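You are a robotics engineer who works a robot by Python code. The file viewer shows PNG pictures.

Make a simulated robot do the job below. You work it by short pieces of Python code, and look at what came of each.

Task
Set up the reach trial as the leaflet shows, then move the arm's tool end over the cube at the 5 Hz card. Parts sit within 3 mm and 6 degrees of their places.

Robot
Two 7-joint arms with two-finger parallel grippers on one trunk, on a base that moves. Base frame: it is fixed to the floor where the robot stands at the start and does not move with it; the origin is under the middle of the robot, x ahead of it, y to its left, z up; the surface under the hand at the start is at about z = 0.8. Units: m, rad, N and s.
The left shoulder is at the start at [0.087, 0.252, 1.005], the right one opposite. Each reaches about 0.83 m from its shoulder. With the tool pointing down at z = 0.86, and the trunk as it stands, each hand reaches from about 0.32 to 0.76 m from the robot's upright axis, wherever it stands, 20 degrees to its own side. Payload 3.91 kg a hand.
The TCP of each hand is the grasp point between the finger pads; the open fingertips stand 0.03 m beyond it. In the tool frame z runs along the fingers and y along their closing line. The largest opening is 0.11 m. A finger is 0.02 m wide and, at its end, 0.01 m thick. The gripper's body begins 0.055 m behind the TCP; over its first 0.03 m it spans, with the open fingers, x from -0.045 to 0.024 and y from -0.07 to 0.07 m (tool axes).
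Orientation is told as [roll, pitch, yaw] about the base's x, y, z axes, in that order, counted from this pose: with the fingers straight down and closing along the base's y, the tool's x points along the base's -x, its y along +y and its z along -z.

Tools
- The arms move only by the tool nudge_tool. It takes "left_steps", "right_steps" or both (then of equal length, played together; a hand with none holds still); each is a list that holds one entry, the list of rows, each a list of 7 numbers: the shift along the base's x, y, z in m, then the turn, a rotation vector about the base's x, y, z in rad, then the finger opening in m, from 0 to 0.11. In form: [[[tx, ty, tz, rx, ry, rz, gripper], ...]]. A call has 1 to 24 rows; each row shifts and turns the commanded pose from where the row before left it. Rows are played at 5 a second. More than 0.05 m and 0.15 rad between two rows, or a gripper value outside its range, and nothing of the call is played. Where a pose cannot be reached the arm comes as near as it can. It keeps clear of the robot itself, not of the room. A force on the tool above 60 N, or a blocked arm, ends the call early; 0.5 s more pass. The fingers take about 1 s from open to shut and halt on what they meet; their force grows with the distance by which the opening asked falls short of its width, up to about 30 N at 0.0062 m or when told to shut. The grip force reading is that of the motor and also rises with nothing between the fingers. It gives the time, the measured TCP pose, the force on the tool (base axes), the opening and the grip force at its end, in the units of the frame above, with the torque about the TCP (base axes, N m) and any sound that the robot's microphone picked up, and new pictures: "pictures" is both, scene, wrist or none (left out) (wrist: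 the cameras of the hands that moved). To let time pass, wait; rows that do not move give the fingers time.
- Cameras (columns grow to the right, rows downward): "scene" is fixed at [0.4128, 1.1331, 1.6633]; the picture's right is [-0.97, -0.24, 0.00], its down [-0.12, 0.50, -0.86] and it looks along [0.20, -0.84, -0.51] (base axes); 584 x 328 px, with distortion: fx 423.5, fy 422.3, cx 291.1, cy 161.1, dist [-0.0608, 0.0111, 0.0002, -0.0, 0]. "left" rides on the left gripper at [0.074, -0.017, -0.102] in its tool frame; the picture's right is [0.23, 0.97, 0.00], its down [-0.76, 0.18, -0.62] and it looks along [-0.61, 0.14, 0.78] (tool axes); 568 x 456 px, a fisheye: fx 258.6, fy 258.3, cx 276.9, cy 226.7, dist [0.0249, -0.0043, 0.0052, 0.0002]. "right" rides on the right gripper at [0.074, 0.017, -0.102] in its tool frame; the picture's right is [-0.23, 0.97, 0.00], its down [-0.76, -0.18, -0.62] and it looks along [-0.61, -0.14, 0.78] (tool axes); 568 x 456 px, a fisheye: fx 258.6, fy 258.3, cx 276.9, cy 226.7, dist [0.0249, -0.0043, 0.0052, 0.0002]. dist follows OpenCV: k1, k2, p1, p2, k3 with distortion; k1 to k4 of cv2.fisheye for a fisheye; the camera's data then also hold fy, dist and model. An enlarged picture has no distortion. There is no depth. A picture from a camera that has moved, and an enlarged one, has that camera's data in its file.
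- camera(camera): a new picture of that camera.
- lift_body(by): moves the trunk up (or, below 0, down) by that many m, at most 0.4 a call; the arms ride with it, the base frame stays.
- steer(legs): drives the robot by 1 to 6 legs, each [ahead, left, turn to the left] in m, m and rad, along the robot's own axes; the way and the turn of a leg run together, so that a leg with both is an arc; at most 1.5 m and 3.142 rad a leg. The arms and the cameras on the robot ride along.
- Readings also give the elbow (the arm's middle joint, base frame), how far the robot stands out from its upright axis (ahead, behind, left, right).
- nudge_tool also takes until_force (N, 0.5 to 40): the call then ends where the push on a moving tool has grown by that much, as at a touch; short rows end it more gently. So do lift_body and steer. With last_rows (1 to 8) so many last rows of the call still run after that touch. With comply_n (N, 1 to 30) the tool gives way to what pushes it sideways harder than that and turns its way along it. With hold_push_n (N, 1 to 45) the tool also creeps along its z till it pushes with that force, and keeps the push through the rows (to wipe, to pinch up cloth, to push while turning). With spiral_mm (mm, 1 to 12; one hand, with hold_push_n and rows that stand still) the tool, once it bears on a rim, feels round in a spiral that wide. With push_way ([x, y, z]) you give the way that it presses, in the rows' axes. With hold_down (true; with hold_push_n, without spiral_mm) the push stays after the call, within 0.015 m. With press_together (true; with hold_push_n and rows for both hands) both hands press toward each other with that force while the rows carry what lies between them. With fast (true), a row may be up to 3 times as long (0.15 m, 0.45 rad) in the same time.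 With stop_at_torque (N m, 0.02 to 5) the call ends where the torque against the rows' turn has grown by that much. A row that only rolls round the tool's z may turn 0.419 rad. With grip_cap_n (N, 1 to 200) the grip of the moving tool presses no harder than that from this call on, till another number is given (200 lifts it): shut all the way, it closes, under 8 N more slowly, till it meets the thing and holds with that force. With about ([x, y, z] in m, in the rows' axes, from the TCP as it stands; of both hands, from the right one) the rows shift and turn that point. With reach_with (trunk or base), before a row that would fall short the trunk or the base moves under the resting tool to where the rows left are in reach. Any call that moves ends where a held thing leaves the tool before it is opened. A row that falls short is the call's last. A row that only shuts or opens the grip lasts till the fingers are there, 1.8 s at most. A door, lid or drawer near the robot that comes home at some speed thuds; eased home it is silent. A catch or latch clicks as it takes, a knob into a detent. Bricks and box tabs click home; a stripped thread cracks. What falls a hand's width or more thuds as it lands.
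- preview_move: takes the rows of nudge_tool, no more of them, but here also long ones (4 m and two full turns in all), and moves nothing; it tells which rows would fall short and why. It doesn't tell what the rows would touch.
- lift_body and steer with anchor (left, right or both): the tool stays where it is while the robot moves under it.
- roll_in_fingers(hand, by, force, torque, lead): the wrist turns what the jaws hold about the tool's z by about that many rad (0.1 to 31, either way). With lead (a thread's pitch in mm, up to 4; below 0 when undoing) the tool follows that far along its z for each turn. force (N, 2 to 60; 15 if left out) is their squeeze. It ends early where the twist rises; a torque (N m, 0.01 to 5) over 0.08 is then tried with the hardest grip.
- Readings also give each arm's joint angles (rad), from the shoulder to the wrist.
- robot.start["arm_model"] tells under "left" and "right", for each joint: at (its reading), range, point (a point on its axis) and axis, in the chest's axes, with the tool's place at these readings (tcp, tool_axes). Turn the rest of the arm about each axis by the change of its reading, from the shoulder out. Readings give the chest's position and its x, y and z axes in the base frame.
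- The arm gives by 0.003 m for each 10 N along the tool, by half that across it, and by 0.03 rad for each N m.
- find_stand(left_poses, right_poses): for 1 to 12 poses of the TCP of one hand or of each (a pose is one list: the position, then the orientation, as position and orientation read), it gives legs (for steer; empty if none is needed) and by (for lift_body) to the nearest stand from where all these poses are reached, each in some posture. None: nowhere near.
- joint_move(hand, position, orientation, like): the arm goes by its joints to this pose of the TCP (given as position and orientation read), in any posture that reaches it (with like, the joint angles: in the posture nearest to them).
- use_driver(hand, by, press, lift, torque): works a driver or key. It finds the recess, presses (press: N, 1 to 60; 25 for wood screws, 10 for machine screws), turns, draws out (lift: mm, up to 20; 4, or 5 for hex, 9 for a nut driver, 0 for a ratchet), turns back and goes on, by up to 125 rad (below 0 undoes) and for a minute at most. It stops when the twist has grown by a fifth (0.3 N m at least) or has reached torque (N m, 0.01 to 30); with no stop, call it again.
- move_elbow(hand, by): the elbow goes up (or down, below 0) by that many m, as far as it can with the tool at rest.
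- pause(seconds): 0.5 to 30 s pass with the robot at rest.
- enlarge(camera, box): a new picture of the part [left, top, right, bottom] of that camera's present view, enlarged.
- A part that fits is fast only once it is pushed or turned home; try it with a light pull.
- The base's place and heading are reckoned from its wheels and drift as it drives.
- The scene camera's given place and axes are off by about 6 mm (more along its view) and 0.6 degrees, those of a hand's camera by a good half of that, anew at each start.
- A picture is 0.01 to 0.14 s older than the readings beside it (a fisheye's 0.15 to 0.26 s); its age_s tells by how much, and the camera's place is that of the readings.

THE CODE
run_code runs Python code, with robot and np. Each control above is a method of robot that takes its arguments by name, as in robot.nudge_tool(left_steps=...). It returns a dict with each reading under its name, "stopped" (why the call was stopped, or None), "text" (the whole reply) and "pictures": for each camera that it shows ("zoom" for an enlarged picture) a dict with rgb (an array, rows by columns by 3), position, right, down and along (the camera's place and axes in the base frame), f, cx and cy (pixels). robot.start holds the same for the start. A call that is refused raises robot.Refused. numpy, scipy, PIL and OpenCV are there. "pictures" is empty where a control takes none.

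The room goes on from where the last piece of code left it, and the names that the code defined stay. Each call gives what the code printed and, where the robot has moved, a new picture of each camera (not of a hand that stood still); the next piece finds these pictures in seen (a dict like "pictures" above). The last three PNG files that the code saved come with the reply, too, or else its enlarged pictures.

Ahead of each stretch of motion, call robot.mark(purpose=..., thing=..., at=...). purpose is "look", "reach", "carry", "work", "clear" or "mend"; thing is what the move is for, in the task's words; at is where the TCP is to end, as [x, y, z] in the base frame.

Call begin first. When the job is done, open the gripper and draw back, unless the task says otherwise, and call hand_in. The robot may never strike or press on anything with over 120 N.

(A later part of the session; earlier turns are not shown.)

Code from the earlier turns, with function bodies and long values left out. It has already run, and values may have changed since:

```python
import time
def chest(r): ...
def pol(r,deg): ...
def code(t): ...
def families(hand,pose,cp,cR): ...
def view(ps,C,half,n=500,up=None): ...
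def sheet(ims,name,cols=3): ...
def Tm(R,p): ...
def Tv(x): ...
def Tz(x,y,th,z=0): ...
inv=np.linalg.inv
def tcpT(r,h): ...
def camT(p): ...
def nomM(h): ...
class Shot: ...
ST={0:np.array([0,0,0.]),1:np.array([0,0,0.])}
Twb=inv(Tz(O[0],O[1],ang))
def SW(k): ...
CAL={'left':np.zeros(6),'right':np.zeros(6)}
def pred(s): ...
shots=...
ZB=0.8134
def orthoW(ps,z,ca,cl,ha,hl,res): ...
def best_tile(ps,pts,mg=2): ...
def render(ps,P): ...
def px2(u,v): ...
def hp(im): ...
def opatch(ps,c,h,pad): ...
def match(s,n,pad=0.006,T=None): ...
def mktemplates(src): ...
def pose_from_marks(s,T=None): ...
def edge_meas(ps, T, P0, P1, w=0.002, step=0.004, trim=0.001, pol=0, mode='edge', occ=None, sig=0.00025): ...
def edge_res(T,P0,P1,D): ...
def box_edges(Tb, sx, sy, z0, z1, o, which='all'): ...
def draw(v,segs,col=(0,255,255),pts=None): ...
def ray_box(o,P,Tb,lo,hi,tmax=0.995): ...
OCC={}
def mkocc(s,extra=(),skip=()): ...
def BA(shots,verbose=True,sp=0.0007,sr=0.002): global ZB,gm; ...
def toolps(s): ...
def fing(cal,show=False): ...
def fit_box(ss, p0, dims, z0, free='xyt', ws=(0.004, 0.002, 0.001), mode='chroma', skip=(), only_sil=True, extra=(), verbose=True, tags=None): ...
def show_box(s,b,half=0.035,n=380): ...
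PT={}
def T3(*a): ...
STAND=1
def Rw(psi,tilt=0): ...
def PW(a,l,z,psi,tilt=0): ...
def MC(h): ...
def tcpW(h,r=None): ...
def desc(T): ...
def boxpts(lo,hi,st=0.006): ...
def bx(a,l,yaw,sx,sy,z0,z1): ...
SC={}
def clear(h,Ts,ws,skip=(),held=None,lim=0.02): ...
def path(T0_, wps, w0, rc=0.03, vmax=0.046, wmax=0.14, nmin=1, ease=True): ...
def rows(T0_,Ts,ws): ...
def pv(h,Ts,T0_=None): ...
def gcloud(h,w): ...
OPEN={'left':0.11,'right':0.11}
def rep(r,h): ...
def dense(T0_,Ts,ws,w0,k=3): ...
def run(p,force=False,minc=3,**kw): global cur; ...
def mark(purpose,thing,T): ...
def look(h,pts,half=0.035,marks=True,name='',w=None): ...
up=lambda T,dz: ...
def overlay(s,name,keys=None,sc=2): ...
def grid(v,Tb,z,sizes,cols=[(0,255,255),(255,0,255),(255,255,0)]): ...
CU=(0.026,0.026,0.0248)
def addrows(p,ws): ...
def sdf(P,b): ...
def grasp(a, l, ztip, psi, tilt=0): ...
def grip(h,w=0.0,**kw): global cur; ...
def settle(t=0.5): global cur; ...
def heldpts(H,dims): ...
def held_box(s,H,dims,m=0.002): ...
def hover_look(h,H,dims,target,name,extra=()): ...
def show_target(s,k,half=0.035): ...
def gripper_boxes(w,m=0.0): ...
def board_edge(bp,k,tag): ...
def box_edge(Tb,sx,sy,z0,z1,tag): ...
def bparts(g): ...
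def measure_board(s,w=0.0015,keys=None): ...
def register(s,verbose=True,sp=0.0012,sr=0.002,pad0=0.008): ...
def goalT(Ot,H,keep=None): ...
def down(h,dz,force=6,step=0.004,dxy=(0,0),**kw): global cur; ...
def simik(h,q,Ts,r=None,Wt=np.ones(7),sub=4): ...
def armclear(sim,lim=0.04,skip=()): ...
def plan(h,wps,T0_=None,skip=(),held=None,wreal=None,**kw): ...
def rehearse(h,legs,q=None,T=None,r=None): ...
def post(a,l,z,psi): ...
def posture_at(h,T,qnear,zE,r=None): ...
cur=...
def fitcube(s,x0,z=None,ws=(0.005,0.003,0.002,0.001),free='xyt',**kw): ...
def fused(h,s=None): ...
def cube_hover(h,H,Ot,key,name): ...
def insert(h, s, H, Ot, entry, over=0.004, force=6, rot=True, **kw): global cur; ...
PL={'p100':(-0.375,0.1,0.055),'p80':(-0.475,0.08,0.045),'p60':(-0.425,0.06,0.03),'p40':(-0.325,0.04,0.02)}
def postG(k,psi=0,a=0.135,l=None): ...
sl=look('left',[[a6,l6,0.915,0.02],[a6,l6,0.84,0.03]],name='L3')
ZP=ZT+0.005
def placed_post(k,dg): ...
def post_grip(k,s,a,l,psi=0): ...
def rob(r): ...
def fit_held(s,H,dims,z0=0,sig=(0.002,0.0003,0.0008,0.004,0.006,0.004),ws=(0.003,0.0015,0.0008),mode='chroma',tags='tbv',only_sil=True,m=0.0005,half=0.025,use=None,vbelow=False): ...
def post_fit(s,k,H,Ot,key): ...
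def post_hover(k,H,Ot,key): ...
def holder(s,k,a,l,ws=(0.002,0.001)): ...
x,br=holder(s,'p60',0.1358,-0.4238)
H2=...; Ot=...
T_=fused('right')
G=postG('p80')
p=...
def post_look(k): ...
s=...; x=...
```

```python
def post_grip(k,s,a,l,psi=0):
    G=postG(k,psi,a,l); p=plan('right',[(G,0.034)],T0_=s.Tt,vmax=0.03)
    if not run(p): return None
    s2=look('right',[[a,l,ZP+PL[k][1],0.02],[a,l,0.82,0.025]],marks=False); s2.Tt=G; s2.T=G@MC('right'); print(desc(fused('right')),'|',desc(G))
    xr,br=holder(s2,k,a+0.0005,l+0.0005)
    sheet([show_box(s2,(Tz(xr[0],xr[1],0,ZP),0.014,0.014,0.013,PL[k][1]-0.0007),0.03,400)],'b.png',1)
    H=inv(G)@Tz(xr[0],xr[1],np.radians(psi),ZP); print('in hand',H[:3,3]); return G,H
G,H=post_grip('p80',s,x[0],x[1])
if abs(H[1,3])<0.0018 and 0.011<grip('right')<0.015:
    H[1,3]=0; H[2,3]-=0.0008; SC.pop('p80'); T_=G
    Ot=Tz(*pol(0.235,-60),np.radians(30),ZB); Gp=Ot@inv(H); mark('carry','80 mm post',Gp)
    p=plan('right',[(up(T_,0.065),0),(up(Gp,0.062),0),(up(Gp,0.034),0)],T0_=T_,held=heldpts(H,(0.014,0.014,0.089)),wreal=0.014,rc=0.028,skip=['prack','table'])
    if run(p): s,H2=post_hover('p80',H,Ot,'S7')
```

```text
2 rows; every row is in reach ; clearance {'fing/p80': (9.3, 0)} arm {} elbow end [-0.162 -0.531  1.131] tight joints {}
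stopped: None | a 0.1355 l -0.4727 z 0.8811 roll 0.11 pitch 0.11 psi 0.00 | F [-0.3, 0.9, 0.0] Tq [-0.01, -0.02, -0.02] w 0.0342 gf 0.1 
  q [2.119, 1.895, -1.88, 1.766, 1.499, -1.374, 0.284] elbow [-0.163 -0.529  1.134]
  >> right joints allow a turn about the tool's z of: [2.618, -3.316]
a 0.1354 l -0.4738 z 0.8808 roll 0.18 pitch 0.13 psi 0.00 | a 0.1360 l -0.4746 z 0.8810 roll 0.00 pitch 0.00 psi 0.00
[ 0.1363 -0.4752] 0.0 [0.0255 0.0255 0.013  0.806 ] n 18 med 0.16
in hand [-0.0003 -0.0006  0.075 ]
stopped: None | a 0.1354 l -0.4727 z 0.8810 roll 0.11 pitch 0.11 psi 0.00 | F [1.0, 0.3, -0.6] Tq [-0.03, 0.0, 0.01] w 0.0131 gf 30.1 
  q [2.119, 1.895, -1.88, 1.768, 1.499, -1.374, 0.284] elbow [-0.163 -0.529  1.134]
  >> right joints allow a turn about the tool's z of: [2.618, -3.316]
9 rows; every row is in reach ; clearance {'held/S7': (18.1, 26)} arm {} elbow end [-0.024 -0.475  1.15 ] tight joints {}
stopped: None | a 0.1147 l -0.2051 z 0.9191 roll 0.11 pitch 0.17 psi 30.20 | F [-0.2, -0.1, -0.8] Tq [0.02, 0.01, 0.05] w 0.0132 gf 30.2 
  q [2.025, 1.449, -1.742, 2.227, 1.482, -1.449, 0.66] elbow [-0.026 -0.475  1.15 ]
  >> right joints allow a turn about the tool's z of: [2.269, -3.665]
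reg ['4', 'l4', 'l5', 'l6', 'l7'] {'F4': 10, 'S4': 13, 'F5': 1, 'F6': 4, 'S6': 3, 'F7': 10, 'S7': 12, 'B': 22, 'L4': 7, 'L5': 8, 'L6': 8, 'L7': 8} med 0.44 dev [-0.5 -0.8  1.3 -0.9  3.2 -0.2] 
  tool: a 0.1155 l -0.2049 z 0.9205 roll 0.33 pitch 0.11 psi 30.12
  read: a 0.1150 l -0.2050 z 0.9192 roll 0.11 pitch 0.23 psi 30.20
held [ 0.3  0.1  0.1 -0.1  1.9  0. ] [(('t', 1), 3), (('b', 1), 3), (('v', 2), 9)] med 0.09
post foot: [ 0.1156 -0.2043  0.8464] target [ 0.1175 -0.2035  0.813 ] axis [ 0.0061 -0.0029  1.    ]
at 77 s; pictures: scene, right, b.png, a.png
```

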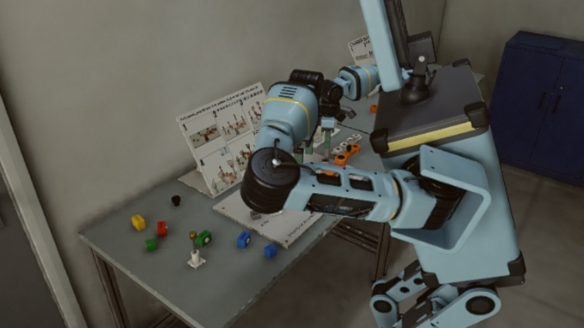

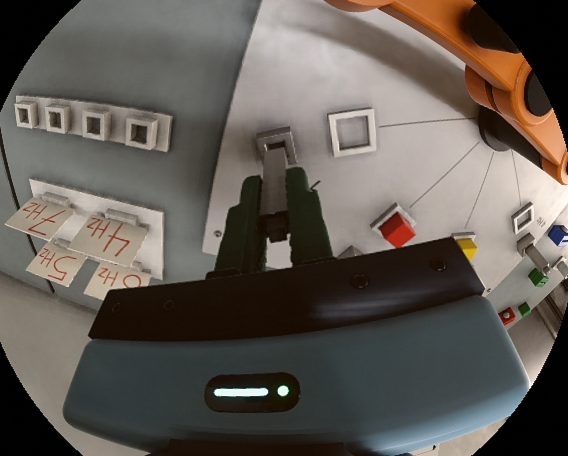

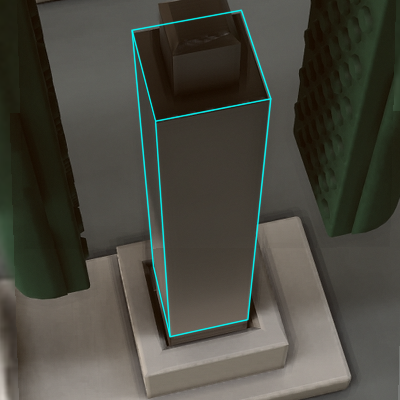

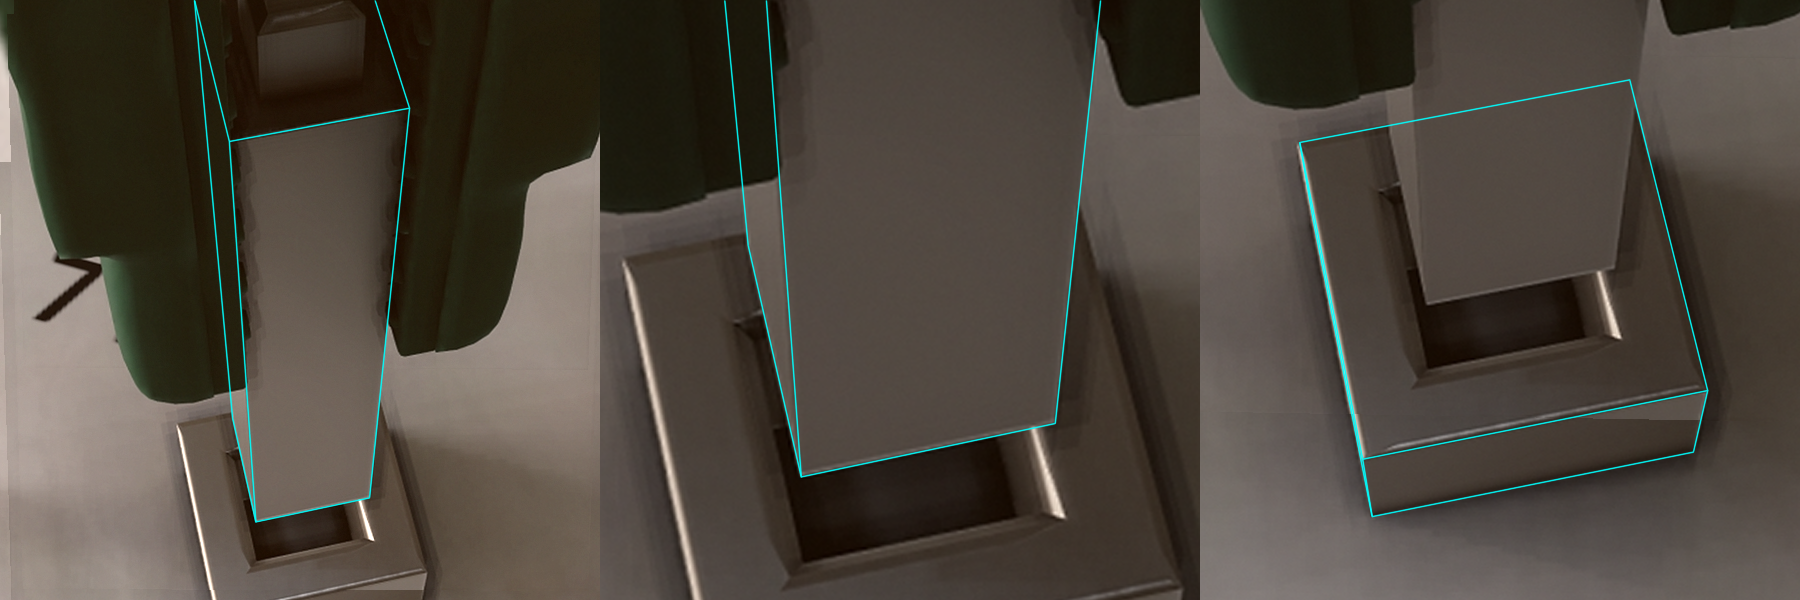

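```python
shots.append(s)
left_=insert('right',s,H2,Ot,0.016,force=8,rot=False)
s=hover_look('right',H2,(0.014,0.014,0.089),Ot[:3,3]+[0,0,0.01],'p80_in'); print('foot:',(s.Tt@H2)[:3,3],'target',Ot[:3,3]); sheet([show_target(s,'S7',0.025)],'a.png',1)
shots.append(s); shots.append(sl)
t0=time.time(); BA(shots,sp=0.001,sr=0.0015); fing(CAL,True); print(time.time()-t0)
```

```text
stopped: stopped in row 8 (right hand): the force on the tool changed by as much as was asked; the commanded pose now lies on the row's line, as far along as the tool got | a 0.1180 l -0.2024 z 0.8869 roll 0.11 pitch 0.17 psi 30.08 | F [0.1, 0.5, -0.2] Tq [-0.01, -0.03, -0.01] w 0.0132 gf 29.7 
  q [2.091, 1.422, -1.916, 2.201, 1.424, -1.351, 0.67] elbow [-0.016 -0.47   1.148]
  >> right joints allow a turn about the tool's z of: [2.269, -3.665]
  >> stopped in row 8 (right hand): the force on the tool changed by as much as was asked; the commanded pose now lies on the row's line, as far along as the tool got
  went down 0.0323 of expected 0.0333
reg ['4', 'l4', 'l5', 'l6', 'l7'] {'F4': 10, 'S4': 13, 'F5': 1, 'F6': 1, 'F7': 10, 'S7': 8, 'B': 19, 'L4': 7, 'L5': 8, 'L6': 8, 'L7': 8} med 0.38 dev [-0.7 -0.2  0.9 -0.9  3.7  1.3] 
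  tool: a 0.1177 l -0.2035 z 0.8863 roll 0.34 pitch 0.15 psi 30.10
  read: a 0.1180 l -0.2024 z 0.8869 roll 0.11 pitch 0.17 psi 30.08
foot: [ 0.1178 -0.2029  0.8122] target [ 0.1175 -0.2035  0.813 ]
med 0.3043190017665516 gm [ 0.      0.      0.      0.1701  0.235   0.0378  0.0069  0.0278  0.0161 -0.0439  0.2639  0.2491] ZB 0.8128095605487858
{'left': array([-0.0018, -0.0023,  0.003 , -0.002 , -0.0039, -0.0022]), 'right': array([ 0.0002,  0.001 , -0.0007, -0.0005,  0.0065, -0.0017])} {0: array([-0.0017, -0.0008, -0.0008]), 1: array([0.001 , 0.0003, 0.0008]), 11: array([-0.0053, -0.0087, -0.0009]), 12: array([-0.008 , -0.0109, -0.0003])}
R0 [-0.6 -0.1 -0.4  0.2  0.6 -0.1]
L0 [ 0.3  0.8 -0.   0.  -0.1 -0.1]
R1 [-0.   0.3 -0.4  0.6  1.3  0.9]
L1 [-0.   0.2 -0.2  0.7  0.2  0.2]
L2 [-0.9  0.5 -0.7 -0.8 -0.4  0. ]
rc_4 [ 0.4  0.6  0.5  0.9 -1.3 -0.4]
rc_5 [ 1.6  0.3  1.4  2.3 -2.1 -0.3]
rc_6 [ 0.1  0.5  0.4  1.5 -2.2 -0.6]
yc_5 [-0.7 -0.7  0.9 -0.2  0.7  0.7]
yc_6 [-0.2 -0.3 -0.5 -0.9 -0.8 -0.8]
p100_h [-0.8  0.1 -0.3 -0.4 -0.5 -0. ]
p100_in [-0.1 -1.1 -0.5 -0.7 -1.6 -2.2]
p40_h [-0.1 -0.2 -0.5 -0.5  1.6  1.1]
p40_in [-0.6 -1.   0.   0.2 -0.1  0.7]
p60_h [-0.4 -0.5  0.1 -0.9 -0.2 -1. ]
p60_in [-0.3  0.7 -0.1 -0.4  0.3 -0.4]
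p80_h [ 0.3 -0.3  1.5 -0.   2.1 -0.2]
p80_in [ 0.   0.3  1.  -0.2  2.5  1.1]
L3 [-1.5  0.5 -0.2 -0.9 -0.4  0.3]
finger dims off [-0.0003 -0.0003 -0.0001] [ 0.5  0.2  0.4  0.2 -0.7 -0.3 -0.4  0.3 -0.3 -0.3  0.5 -0.3 -0.4  0.8  0.  -0.1 -0.  -0.1  0.6 -0.3  0.5  0.2 -0.1  0.2 -0.7 -0.4 -0.1]
141.76316857337952
at 79 s; pictures: scene, right, a.png
```

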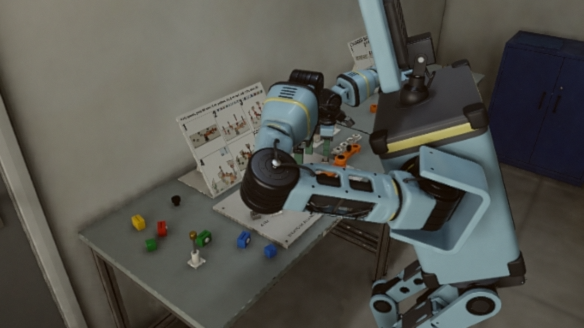

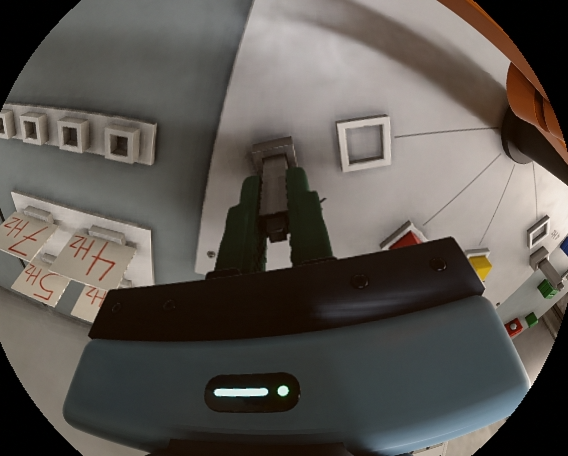

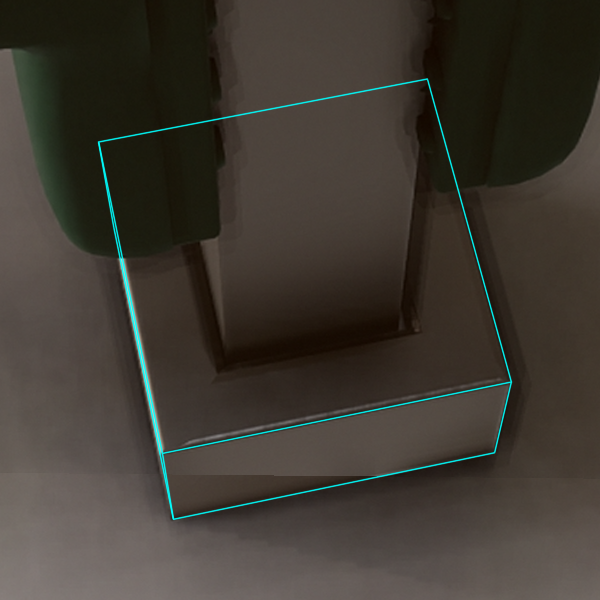

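```python
ZT=ZB-0.012; ZP=ZT+0.005
s_p80=s; SC['p80']=bx(*pol(0.235,-60),-60,0.014,0.014,ZB,ZB+0.089)
def baseW(r=None):
    x,y,h=(r or cur)['robot x, y, heading']; return SW(STAND)@Tz(x,y,h)
Bn=baseW(); print(Bn[:3,3],np.degrees(np.arctan2(Bn[1,0],Bn[0,0])))
def fake(st):
    D=inv(SW(STAND))@Tz(st[0],st[1],np.radians(st[2]))@inv(Bn)@SW(STAND); cp,cR=chest(cur)
    return {'chest position':(D@np.r_[cp,1])[:3],'chest axes':(D[:3,:3]@cR).T}, Tz(st[0],st[1],np.radians(st[2]))@inv(Bn)
def headG(k): x=PT[k]; return PW(x[0],x[1],ZT+0.038,np.degrees(x[2]))
HP={'ghead':(60,0.06),'yhead':(20,0.04),'rhead':(-20,0.1),'bhead':(-60,0.08)}
def headP(k): dg,h=HP[k]; return PW(*pol(0.235,dg),ZB+h+0.038,dg)
Gb=grasp(-0.019,0.2967,ZT+0.0098,-14.5,-10); Pb=grasp(*pol(0.17,-60),ZB+0.0098,30,-10)
Gg=grasp(0.273,0.491,ZT+0.0098,-24); Pg=grasp(*pol(0.17,60),ZB+0.0098,-30)
q1,T1_=rehearse('left',[('bcube',[up(Gb,0.12),Gb]),('lift',[up(Gb,0.17)])])
def at(T,z): T=T.copy(); T[2,3]=z; return T
Gs=PW(0.39,0.305,ZT+0.04,20); Ps=PW(0,-0.21,0.965,-30)
legsL=[('F7',[at(Pb,1.01),Pb]),('gcube',[at(Pb,1.0),at(Gg,0.98),Gg]),('F4',[at(Gg,0.97),at(Pg,0.97),Pg])]
prev_=Pg
for k in ['ghead','yhead','rhead','bhead']:
    legsL+=[(k,[at(prev_,1.0),at(headG(k),0.98),headG(k)]),(k+' put',[at(headG(k),0.98),at(headP(k),1.01),headP(k)])]; prev_=headP(k)
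legsL+=[('sleeve',[at(prev_,1.02),at(Gs,1.0),Gs]),('ring',[at(Gs,1.0),at(Ps,1.03),Ps])]
for st in [(-0.352,0.03,-28)]:
    r_,D=fake(st); print('==',st); rehearse('left',legsL,q1,D@T1_,r_)
    for nm,w in legsL:
        out=[]
        for T in w[-2:]:
            t=pv('left',[inv(D)@T]); out.append(code(t))
        print(nm,out,end='; ')
```

```text
[-0.3697  0.0082  0.    ] 23.13244169410917
bcube q [ 1.75  0.52 -1.61  1.79  1.42 -1.59  0.63] E [-0.198  0.505  1.073] {} {}
lift q [ 2.01  0.53 -1.43  1.85  1.72 -1.84  0.69] E [-0.191  0.511  1.156] {} {}
== (-0.352, 0.03, -28)
F7 q [ 1.79  0.43 -1.61  1.66  1.49 -1.35  2.25] E [0.141 0.176 1.081] {} {}
gcube q [ 1.77  1.62 -1.73  1.33  1.69 -1.18 -0.24] E [-0.013  0.512  1.144] {} {}
F4 q [ 1.71  1.3  -1.66  2.37  1.24 -1.37  1.07] E [0.064 0.447 1.114] {} {4: 0.08}
ghead q [ 1.82  1.79 -1.8   1.97  1.44 -1.17  0.75] E [-0.064  0.537  1.153] {} {4: 0.08}
ghead put q [ 1.82  1.51 -1.57  2.34  1.43 -1.45  2.38] E [0.017 0.492 1.143] {} {}
yhead q [ 1.67  1.17 -1.49  0.67  1.68 -1.32  1.4 ] E [0.088 0.414 1.102] {} {}
yhead put q [ 1.82  1.02 -1.54  1.85  1.44 -1.47  1.67] E [0.117 0.369 1.115] {} {}
rhead q [ 1.74  1.49 -1.66  1.33  1.64 -1.21  1.24] E [0.021 0.489 1.134] {} {}
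rhead put q [ 1.94  0.57 -1.5   1.52  1.51 -1.6   1.09] E [0.152 0.22  1.134] {} {}
bhead q [ 1.77  1.84 -1.86  2.38  1.22 -1.17  1.37] E [-0.082  0.543  1.159] {} {4: 0.04}
bhead put q [ 1.92  0.22 -1.54  1.43  1.48 -1.57  0.66] E [0.129 0.105 1.123] {} {4: 0.02}
sleeve q [ 1.72  1.1  -1.5   1.    1.56 -1.34  0.74] E [0.103 0.392 1.102] {} {}
ring q [ 1.98  0.12 -1.53  1.69  1.54 -1.61  1.53] E [0.117 0.075 1.143] {} {}
F7 ['O', 'O']; gcube ['O', 'O']; F4 ['O', 'O']; ghead ['O', 'O']; ghead put ['O', 'O']; yhead ['O', 'O']; yhead put ['O', 'O']; rhead ['O', 'O']; rhead put ['O', 'O']; bhead ['o', 'o']; bhead put ['O', 'O']; sleeve ['O', 'O']; ring ['O', 'O'];
at 79 s; pictures: scene
```

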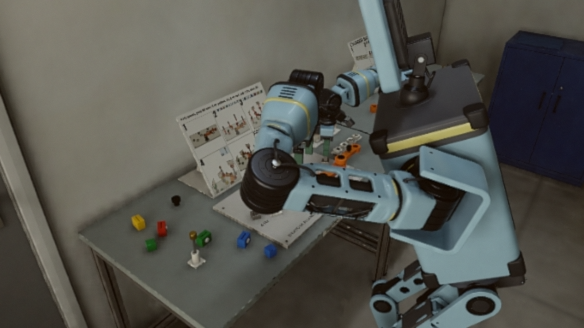

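```python
def run2(p1,p2,minc=3):
    global cur
    if not(p1['ok'] and p2['ok']) or min(p1['minc'],p2['minc'])<minc: print('NOT RUN'); return None
    n=max(len(p1['rows']),len(p2['rows'])); kw={}
    for p in (p1,p2):
        R_=p['rows']+[[0,0,0,0,0,0,p['rows'][-1][6]]]*(n-len(p['rows'])); kw[p['h']+'_steps']=[R_]; OPEN[p['h']]=R_[-1][6]
    cur=robot.nudge_tool(**kw); rep(cur,p1['h']); rep(cur,p2['h']); return cur
T_=s.Tt.copy(); mark('clear','80 mm post',at(T_,1.04)); grip('right',0.034); placed_post('p80',-60)
SC['p80']=bx(*pol(0.235,-60),-60,0.014,0.014,ZB,ZB+0.08); SC['p80u']=bx(*pol(0.235,-60),-60,0.008,0.008,ZB,ZB+0.089)
SC['bcube']=bx(-0.019,0.2967,-14.5,0.026,0.026,ZT,ZT+0.026)
mark('reach','blue cube',Gb)
pr=plan('right',[(at(T_,1.04),0.034)],T0_=T_)
pl=plan('left',[(up(Gb,0.13),0.046),(up(Gb,0.045),0.046)],T0_=fused('left'),rc=0.04)
if run2(pl,pr):
    settle(); s=look('left',[[-0.019,0.2967,0.815]],name='bc_h'); register(s); print(desc(fused('left')))
    x,b=fitcube(s,(-0.019,0.2967,np.radians(-14.5))); sheet([show_box(s,b,0.035,500)],'a.png',1)
```

```text
stopped: None | a 0.1177 l -0.2031 z 0.8869 roll 0.11 pitch 0.17 psi 30.07 | F [-0.7, 0.0, 0.0] Tq [0.03, -0.03, -0.06] w 0.0342 gf 0.2 
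  q [2.089, 1.422, -1.915, 2.203, 1.424, -1.351, 0.67] elbow [-0.017 -0.471  1.148]
  >> right joints allow a turn about the tool's z of: [2.269, -3.665]
5 rows; every row is in reach ; clearance {'fing/p80': (9.9, 0), 'fing/p80u': (12.9, 0)} arm {} elbow end [-0.023 -0.473  1.175] tight joints {}
8 rows; every row is in reach ; clearance {} arm {} elbow end [-0.197  0.51   1.094] tight joints {}
stopped: None | a -0.0146 l 0.2957 z 0.8874 roll 0.00 pitch 10.14 psi -14.45 | F [0.4, 0.3, 1.1] Tq [0.0, 0.01, -0.01] w 0.0454 gf 0.0 
  q [1.855, 0.529, -1.62, 1.826, 1.517, -1.623, 0.651] elbow [-0.194  0.507  1.107]
  >> left joints allow a turn about the tool's z of: [3.665, -2.269]
  >> right joints allow a turn about the tool's z of: [2.269, -3.665]
stopped: None | a 0.1180 l -0.2034 z 1.0397 roll 0.11 pitch 0.17 psi 30.07 | F [0.0, 0.0, -0.3] Tq [0.03, 0.0, 0.01] w 0.0342 gf 0.1 
  q [2.314, 1.429, -1.642, 2.197, 1.745, -1.733, 0.658] elbow [-0.022 -0.471  1.175]
  >> left joints allow a turn about the tool's z of: [3.665, -2.269]
  >> right joints allow a turn about the tool's z of: [2.269, -3.665]
reg ['E', 'D', 'C', 'l6'] {'F6': 2, 'S6': 5, 'F7': 2, 'S7': 6, 'B': 10, 'L4': 6, 'L5': 6, 'L6': 8} med 0.25 dev [-1.   1.   0.7  0.2  0.1 -0.5] 
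  tool: a -0.0151 l 0.2955 z 0.8872 roll 0.01 pitch 10.10 psi -14.51
a -0.0155 l 0.2961 z 0.8873 roll 0.01 pitch 10.13 psi -14.49
[-0.019   0.2965] -14.6 [0.026  0.026  0.024  0.8016] n 31 med 0.25
at 83 s; pictures: scene, right, left, a.png
```

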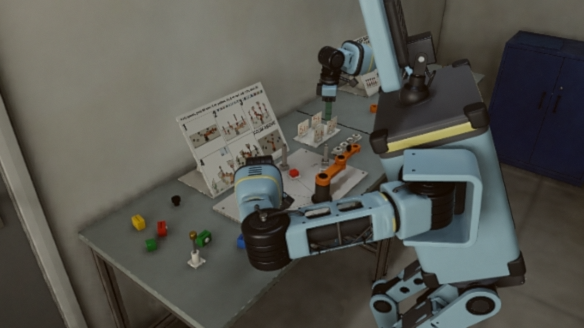

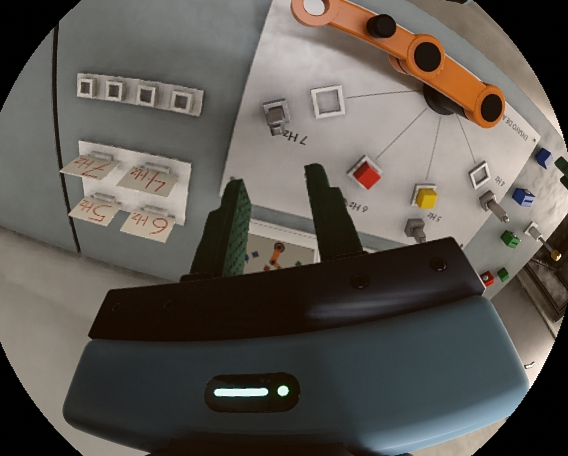

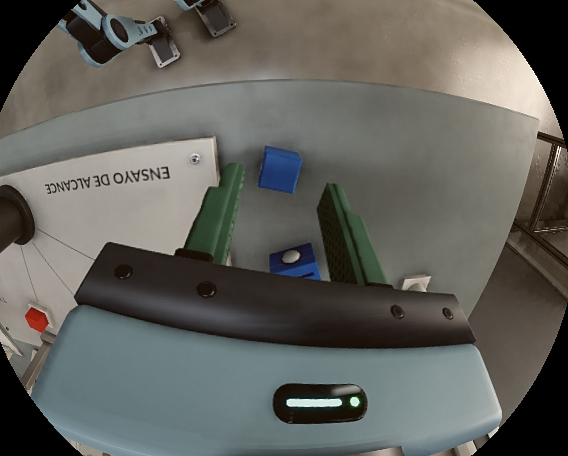

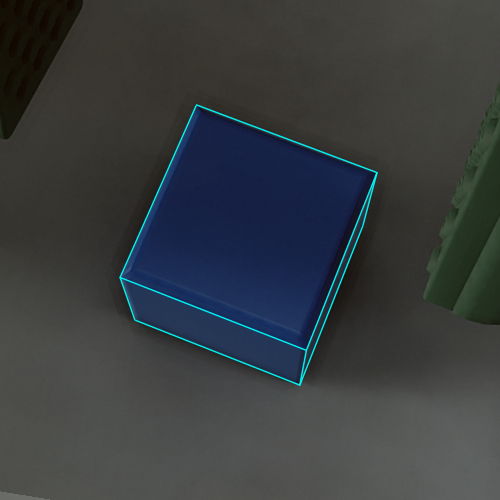

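```python
shots.append(s); sL=s
sR=look('right',[[0.245,-0.35,0.845,0.045],[0.245,-0.45,0.845,0.045],[0.325,-0.35,0.845,0.045],[0.325,-0.45,0.845,0.045],[0,-0.21,0.93,0.025],[0,-0.162,0.94,0.02],[0,-0.11,0.93,0.028],[0,0,0.91,0.03],[*pol(.235,-60),0.88,0.025]],name='R_over'); register(sR)
def cube_grip(h,s,x,psi,tilt,key):
    G=grasp(x[0],x[1],ZT+0.0098,psi,tilt); p=plan(h,[(G,0.046)],T0_=s.Tt,vmax=0.025)
    if not run(p): return None
    s2=look(h,[[x[0],x[1],0.815]],marks=False); s2.Tt=G; s2.T=G@MC(h); print(desc(fused(h)),'|',desc(G))
    x2,b=fitcube(s2,x,ws=(0.003,0.002,0.001),free='xy'); sheet([show_box(s2,b,0.035,400)],'b.png',1)
    H=inv(G)@Tz(x2[0],x2[1],np.radians(psi),ZT); print('in hand',H[:3,3])
    if np.linalg.norm(x2[:2]-x[:2])<0.003 and 0.022<grip(h)<0.028:
        H[1,3]=0; SC.pop(key); return G,H
G,H=cube_grip('left',sL,x,np.degrees(x[2]),-10,'bcube')
Ot=Tz(*pol(0.17,-60),np.radians(30),ZB); Gp=Ot@inv(H); mark('carry','blue cube',Gp)
p=plan('left',[(at(G,1.0),0)],T0_=G,held=heldpts(H,CU),wreal=0.026,skip=['table']); run(p)
```

```text
reg ['4', '5', 'l4', 'l5', 'l6', 'l7'] {'F4': 10, 'S4': 13, 'F5': 2, 'S5': 12, 'F6': 4, 'F7': 10, 'S7': 14, 'B': 36, 'L4': 7, 'L5': 8, 'L6': 8, 'L7': 8} med 0.35 dev [-0.6 -1.2  0.4 -0.6 -0.   0.1] 
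  tool: a 0.1179 l -0.2043 z 1.0395 roll 0.21 pitch 0.13 psi 30.01
2 rows; every row is in reach ; clearance {'fing/table': (9.6, 5), 'fing/bcube': (9.8, 3), 'fing/board': (11.3, 5)} arm {} elbow end [-0.195  0.506  1.083] tight joints {}
stopped: None | a -0.0156 l 0.2957 z 0.8418 roll 0.00 pitch 10.26 psi -14.45 | F [0.5, 0.4, 0.2] Tq [0.0, 0.0, 0.04] w 0.0454 gf 0.1 
  q [1.778, 0.515, -1.656, 1.782, 1.436, -1.564, 0.634] elbow [-0.193  0.504  1.079]
  >> left joints allow a turn about the tool's z of: [3.491, -2.443]
a -0.0158 l 0.2960 z 0.8413 roll -0.02 pitch 10.26 psi -14.40 | a -0.0153 l 0.2956 z 0.8419 roll 0.00 pitch 10.00 psi -14.58
[-0.0168  0.296 ] -14.6 [0.026  0.026  0.024  0.8016] n 16 med 0.20
in hand [-0.0056  0.      0.0407]
stopped: None | a -0.0157 l 0.2971 z 0.8406 roll 0.00 pitch 10.26 psi -14.45 | F [-0.4, -0.8, 0.0] Tq [0.02, 0.02, -0.05] w 0.0249 gf 29.8 
  q [1.778, 0.513, -1.656, 1.78, 1.435, -1.564, 0.63] elbow [-0.193  0.504  1.079]
  >> left joints allow a turn about the tool's z of: [3.491, -2.443]
5 rows; every row is in reach ; clearance {} arm {} elbow end [-0.192  0.513  1.159] tight joints {}
stopped: None | a -0.0148 l 0.2955 z 0.9995 roll 0.11 pitch 10.03 psi -14.45 | F [-0.6, -0.1, 0.3] Tq [0.01, 0.01, -0.02] w 0.0249 gf 30.0 
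  q [2.046, 0.539, -1.501, 1.857, 1.73, -1.784, 0.684] elbow [-0.192  0.513  1.163]
  >> left joints allow a turn about the tool's z of: [3.665, -2.269]
at 85 s; pictures: scene, left, b.png
```

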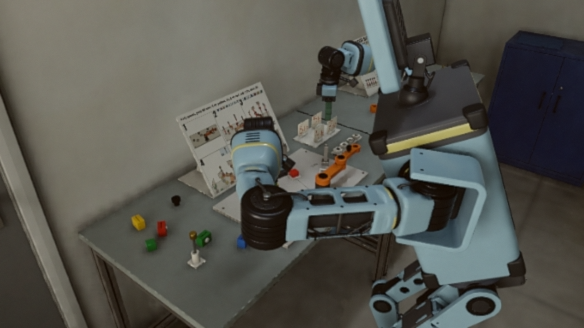

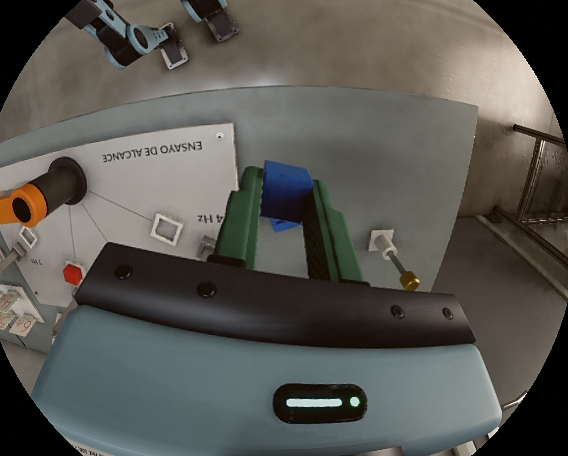

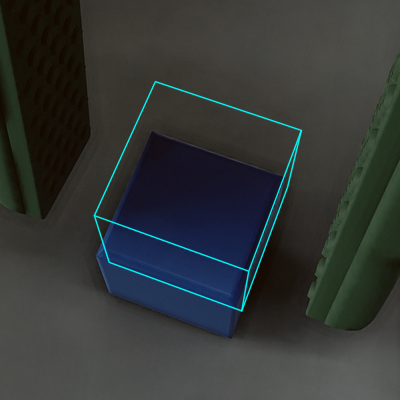

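```python
settle(); H=inv(G)@Tz(x[0],x[1],x[2],ZT); H[1,3]=0
sP=look('left',[[0.125,0.45,0.90,0.025],[0.125,0.45,0.83,0.03],[*(tcpW('left')@H@[0,0,0.013,1])[:3],0.022]],name='L_probe'); OCC['held']=[held_box(sP,H,CU)]; register(sP); OCC.pop('held')
H,v=fit_held(sP,H,CU,z0=0.0008); sheet([v],'a.png',1); Hb=H
def leg_to(a,l,hd):
    D=inv(baseW())@Tz(a,l,np.radians(hd)); th=np.arctan2(D[1,0],D[0,0])
    V=np.array([[np.sin(th)/th,-(1-np.cos(th))/th],[(1-np.cos(th))/th,np.sin(th)/th]]); u=np.linalg.solve(V,D[:2,3]); return [float(u[0]),float(u[1]),float(th)]
leg=leg_to(-0.358,0.028,-28); print(leg)
cur=robot.steer(legs=[leg]); print(cur['text']); settle(0.7)
```

```text
reg ['7', 'E', 'D', 'C', 'l4', 'l6'] {'F4': 10, 'F6': 1, 'S6': 2, 'F7': 3, 'S7': 14, 'B': 11, 'L4': 8, 'L5': 6, 'L6': 8} med 0.31 dev [-0.8  0.9 -0.3 -0.4  0.3  0.1] 
  tool: a -0.0156 l 0.2964 z 0.9992 roll 0.05 pitch 9.99 psi -14.52
held [ 0.1  0.2 -0.3 -0.4 -1.6 -0.7] [(('t', 0), 6), (('b', 1), 6), (('v', 1), 5), (('b', 2), 1), (('t', 3), 6)] med 0.13
[0.011340377885354897, 0.020985219914618443, -0.8924294621462322]
time: 88.6
left_position: [0.6285, -0.1141, 0.9998]
left_orientation: [0.002, 0.173, -1.564]
left_wrist_force: [1.2, 0.7, -0.1]
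left_wrist_torque: [-0.06, -0.02, -0.01]
left_grip_width: 0.0249
left_grip_force: 30.4
left_joint angles: [2.046, 0.538, -1.499, 1.859, 1.73, -1.784, 0.686]
left_elbow: [0.7946, 0.1124, 1.1616]
right_position: [0.181, -0.3712, 1.0392]
right_orientation: [0.002, 0.003, -0.789]
right_wrist_force: [0.4, -0.4, -0.3]
right_wrist_torque: [-0.04, 0.0, 0.01]
right_grip_width: 0.0342
right_grip_force: 0.1
right_joint angles: [2.323, 1.429, -1.635, 2.199, 1.752, -1.74, 0.66]
right_elbow: [-0.1142, -0.3047, 1.1731]
trunk travel left (down, up): [-0.413, 0.101]
robot x, y, heading: [0.2597, 0.1547, -0.912]
stands out: [0.514, 0.286, 0.459, 0.645]
chest position: [0.2847, 0.1219, 1.1596]
chest axes: [[0.553, -0.714, -0.4294], [0.7905, 0.6125, -0.0004], [0.2633, -0.3392, 0.9031]]
at 89 s; pictures: scene, right, left, a.png
```

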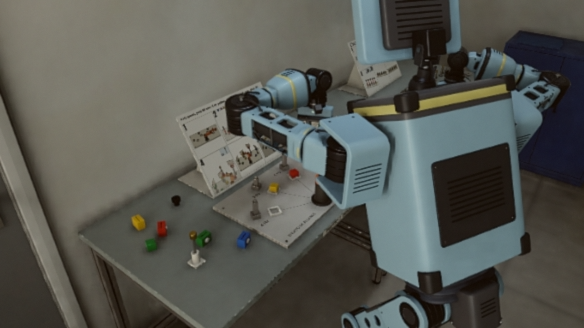

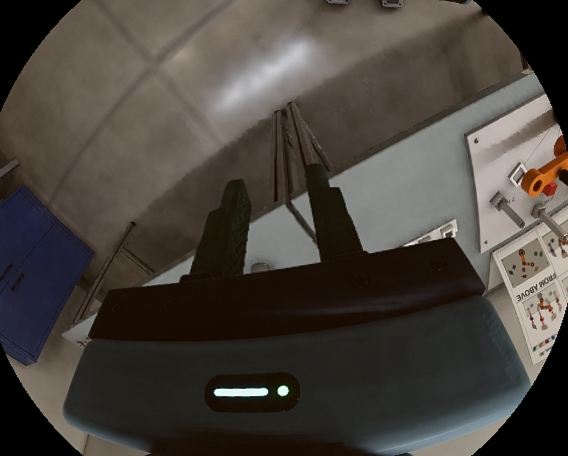

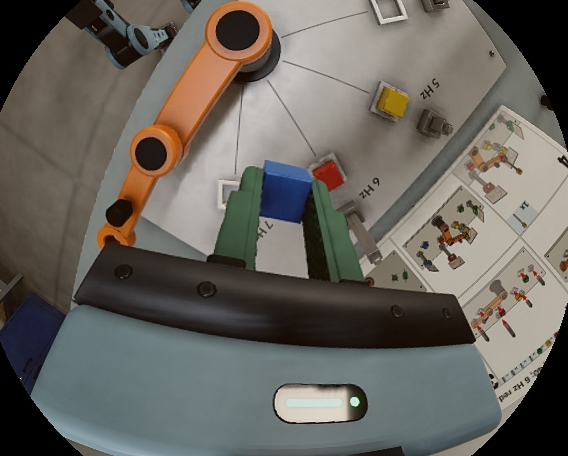

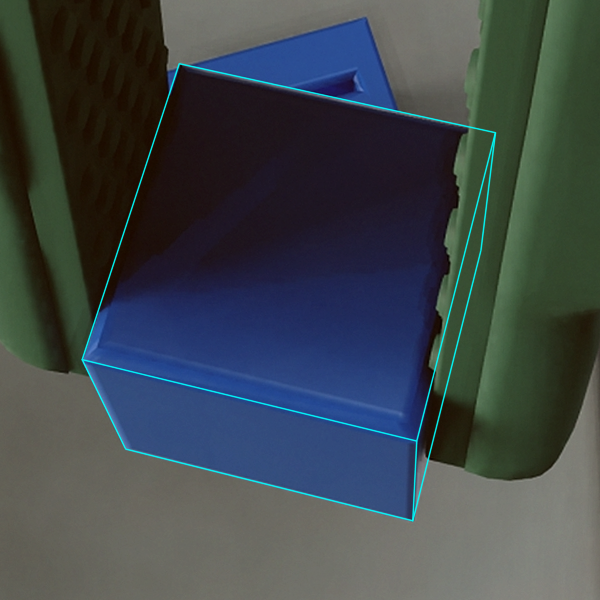

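```python
shots+= [sP,sR]
def new_stand(k,h,held=None,pts=()):
    global STAND
    ST[k]=ST[STAND].copy(); STAND=k
    s=look(h,list(pts),name='stand%d'%k)
    if held is not None: OCC['held']=[held_box(s,*held)]
    print(s.vis)
    for it in range(2):
        register(s,sp=0.01 if it==0 else 0.002,sr=0.01 if it==0 else 0.003,pad0=0.018 if it==0 else 0.005)
        E=s.T@inv(Twb@s.Tc@Tv(CAL[h])); th=np.arctan2(E[1,0],E[0,0]); p=(Twb@s.Tc@Tv(CAL[h]))[:3,3]
        ST[k]=np.r_[(s.T[:3,3]-Tz(0,0,th)[:3,:3]@p)[:2],th]; print('ST',ST[k])
    OCC.pop('held',None); B_=baseW(); print('base',B_[:3,3],np.degrees(np.arctan2(B_[1,0],B_[0,0])))
    return s
s=new_stand(2,'left',(Hb,CU),[[0,-0.162,0.94,0.02],[0,-0.11,0.93,0.028],[0,0,0.91,0.03],[0,-0.21,0.93,0.025]]); sA=s
print(desc(fused('left'))); overlay(s,'a.png')
```

```text
['5', '6', 'l5', 'l6']
reg ['5', '6', 'l5', 'l6'] {'F4': 2, 'S4': 6, 'F5': 6, 'S5': 13, 'F6': 5, 'S6': 5, 'B': 24, 'L4': 8, 'L5': 8, 'L6': 8, 'L7': 8} med 0.38 dev [  5.5  -1.4  -2.9   4.4   6.5 -14.3] 
  tool: a 0.0888 l -0.0697 z 1.0008 roll -0.06 pitch 10.24 psi -65.77
ST [0.0033 0.0048 0.0167]
reg ['5', '6', 'l5', 'l6'] {'F4': 2, 'S4': 6, 'F5': 6, 'S5': 12, 'F6': 5, 'S6': 5, 'B': 24, 'L4': 8, 'L5': 8, 'L6': 8, 'L7': 8} med 0.43 dev [-0.   0.9 -1.8  3.4 -0.8 -0.3] 
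  tool: a 0.0887 l -0.0697 z 1.0008 roll -0.04 pitch 10.21 psi -65.76
ST [0.0031 0.0049 0.0167]
base [-0.3566  0.0251  0.    ] -28.442425095908654
a 0.0895 l -0.0710 z 0.9997 roll 0.10 pitch 9.99 psi -65.73
at 89 s; pictures: a.png
```

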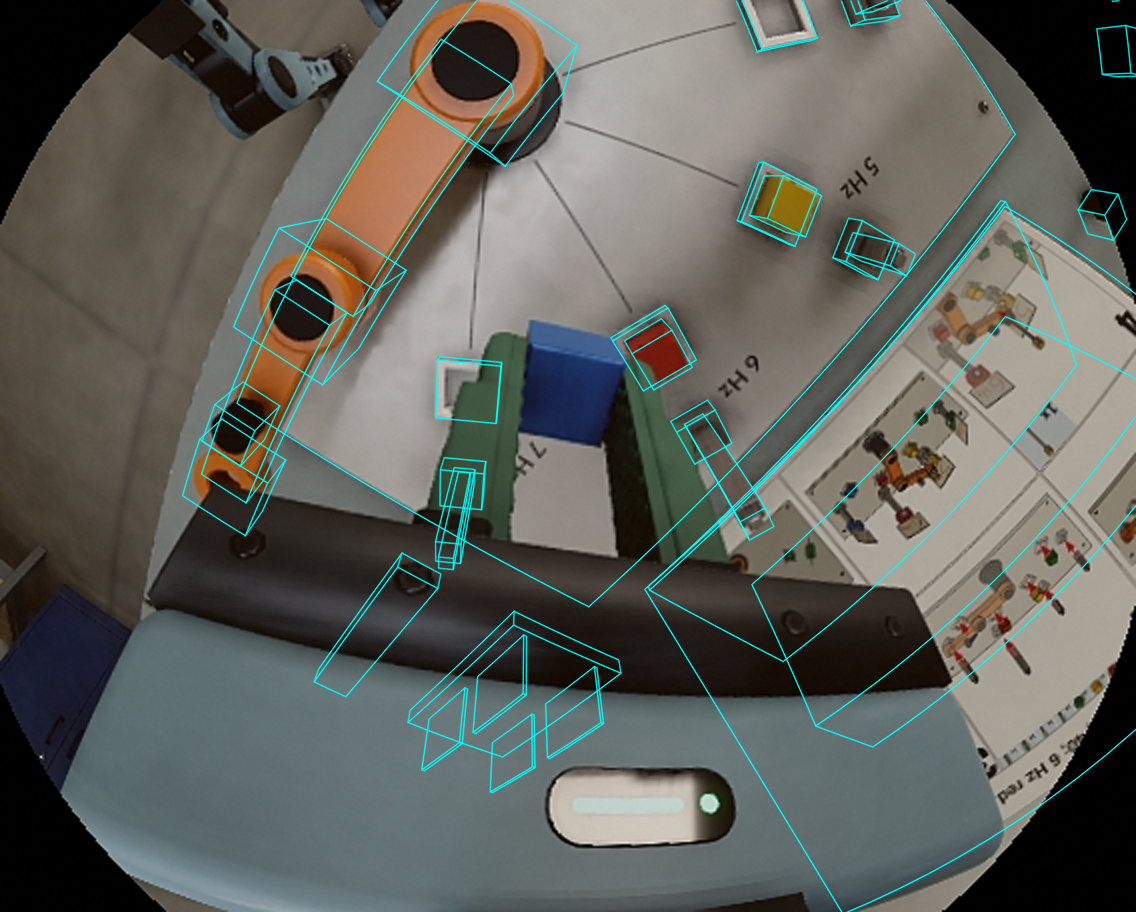

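```python
shots.append(s); H=Hb.copy(); H[:3,:3]=(inv(PW(0,0,0,0,-10)))[:3,:3]
Ot=Tz(*pol(0.17,-60),np.radians(30),ZB); Gp=Ot@inv(H); mark('carry','blue cube',Gp)
p=plan('left',[(up(Gp,0.075),0),(up(Gp,0.025),0)],T0_=s.Tt,held=heldpts(H,CU),wreal=0.026,rc=0.03)
if run(p): s,H2=cube_hover('left',H,Ot,'F7','bc_7')
```

```text
14 rows; every row is in reach ; clearance {'held/F7': (17.9, 41)} arm {} elbow end [0.143 0.177 1.1  ] tight joints {}
stopped: None | a 0.0886 l -0.1471 z 0.8769 roll 0.17 pitch 9.51 psi 29.83 | F [-0.3, 0.0, -0.5] Tq [0.0, 0.02, -0.01] w 0.0249 gf 29.9 
  q [1.845, 0.443, -1.606, 1.689, 1.536, -1.379, 2.253] elbow [0.144 0.174 1.099]
  >> left joints allow a turn about the tool's z of: [5.236, -0.698]
reg [] {'F7': 1, 'S7': 11, 'B': 15, 'L4': 4, 'L5': 4, 'L6': 3, 'L7': 7} med 0.33 dev [ 1.2  1.1 -0.3 -2.9  2.5 -0.7] 
  tool: a 0.0874 l -0.1454 z 0.8777 roll 0.19 pitch 9.43 psi 29.94
  read: a 0.0888 l -0.1470 z 0.8772 roll 0.17 pitch 9.51 psi 29.83
held [ 0.1 -0.1 -0.5  0.8 -3.4 -0.2] [(('t', 0), 6), (('b', 1), 6), (('v', 1), 5), (('b', 2), 1), (('t', 3), 6)] med 0.33
cube: [ 0.0845 -0.1468  0.8357] target [ 0.085  -0.1472  0.8128]
at 93 s; pictures: scene, left, a.png
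```

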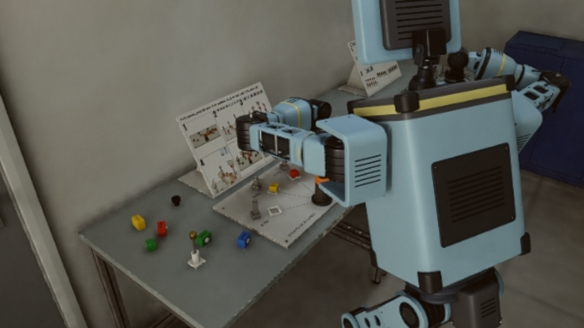

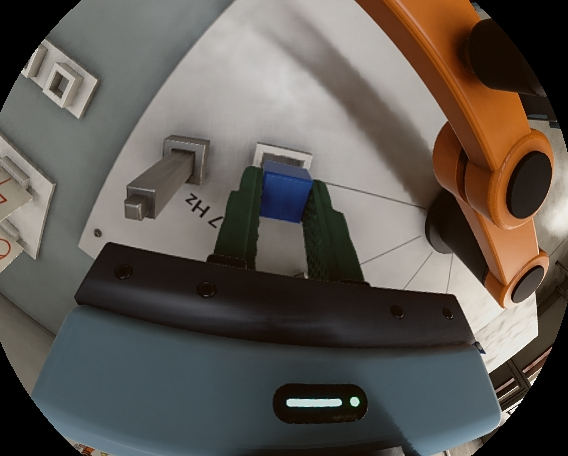

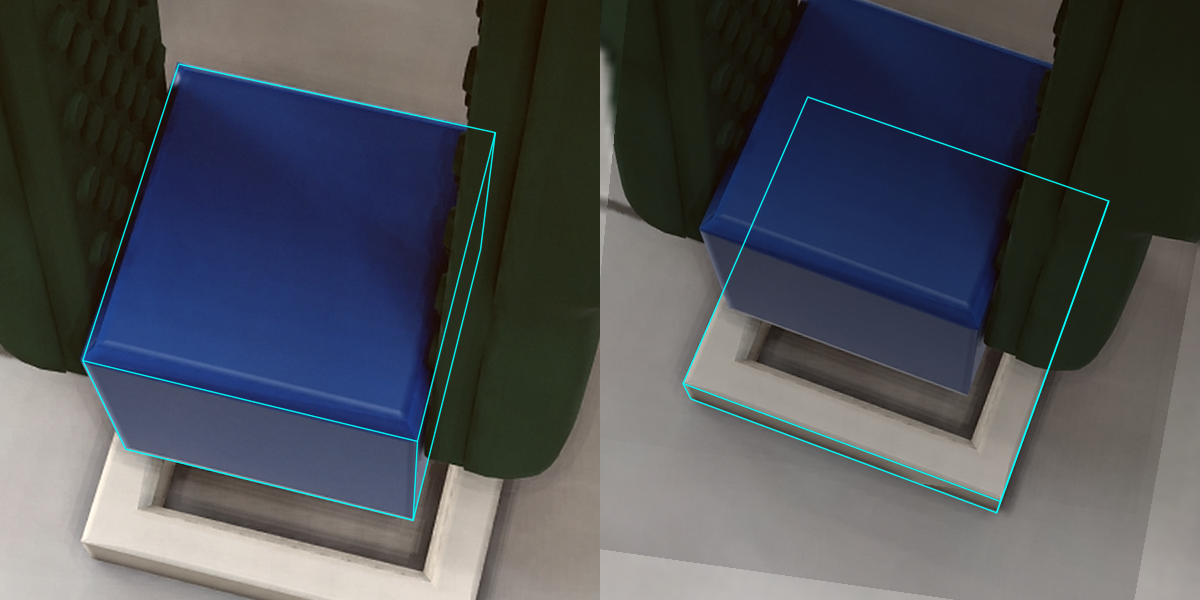

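```python
shots.append(s)
print(clear('left',[Ot@inv(H2)],0.042,skip=['board','F7','table']))
left_=insert('left',s,H2,Ot,0.007,over=0.005)
s=hover_look('left',H2,CU,Ot[:3,3],'bc_in'); print('cube:',(s.Tt@H2)[:3,3],'target',Ot[:3,3]); sheet([show_target(s,'F7')],'a.png',1)
```

```text
{'body/p80u': (9.2, 0), 'fing/S7': (16.9, 0), 'body/p80': (17.0, 0), 'fing/p80': (17.9, 0)}
stopped: stopped in row 6 (left hand): the force on the tool changed by as much as was asked; the commanded pose now lies on the row's line, as far along as the tool got | a 0.0907 l -0.1479 z 0.8545 roll 0.11 pitch 10.26 psi 30.11 | F [-0.1, 0.5, 0.5] Tq [-0.01, 0.03, 0.0] w 0.0249 gf 30.1 
  q [1.798, 0.443, -1.614, 1.663, 1.504, -1.342, 2.232] elbow [0.14  0.174 1.079]
  >> left joints allow a turn about the tool's z of: [5.236, -0.698]
  >> stopped in row 6 (left hand): the force on the tool changed by as much as was asked; the commanded pose now lies on the row's line, as far along as the tool got
  went down 0.0227 of expected 0.0230
reg [] {'F7': 1, 'S7': 12, 'B': 15, 'L4': 3, 'L5': 3, 'L6': 4, 'L7': 6} med 0.31 dev [ 1.6  0.8 -1.2 -4.7  1.4 -2.6] 
  tool: a 0.0888 l -0.1454 z 0.8540 roll 0.09 pitch 10.15 psi 30.20
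  read: a 0.0907 l -0.1479 z 0.8545 roll 0.11 pitch 10.26 psi 30.11
cube: [ 0.0855 -0.1472  0.8121] target [ 0.085  -0.1472  0.8128]
at 95 s; pictures: scene, left, a.png
```

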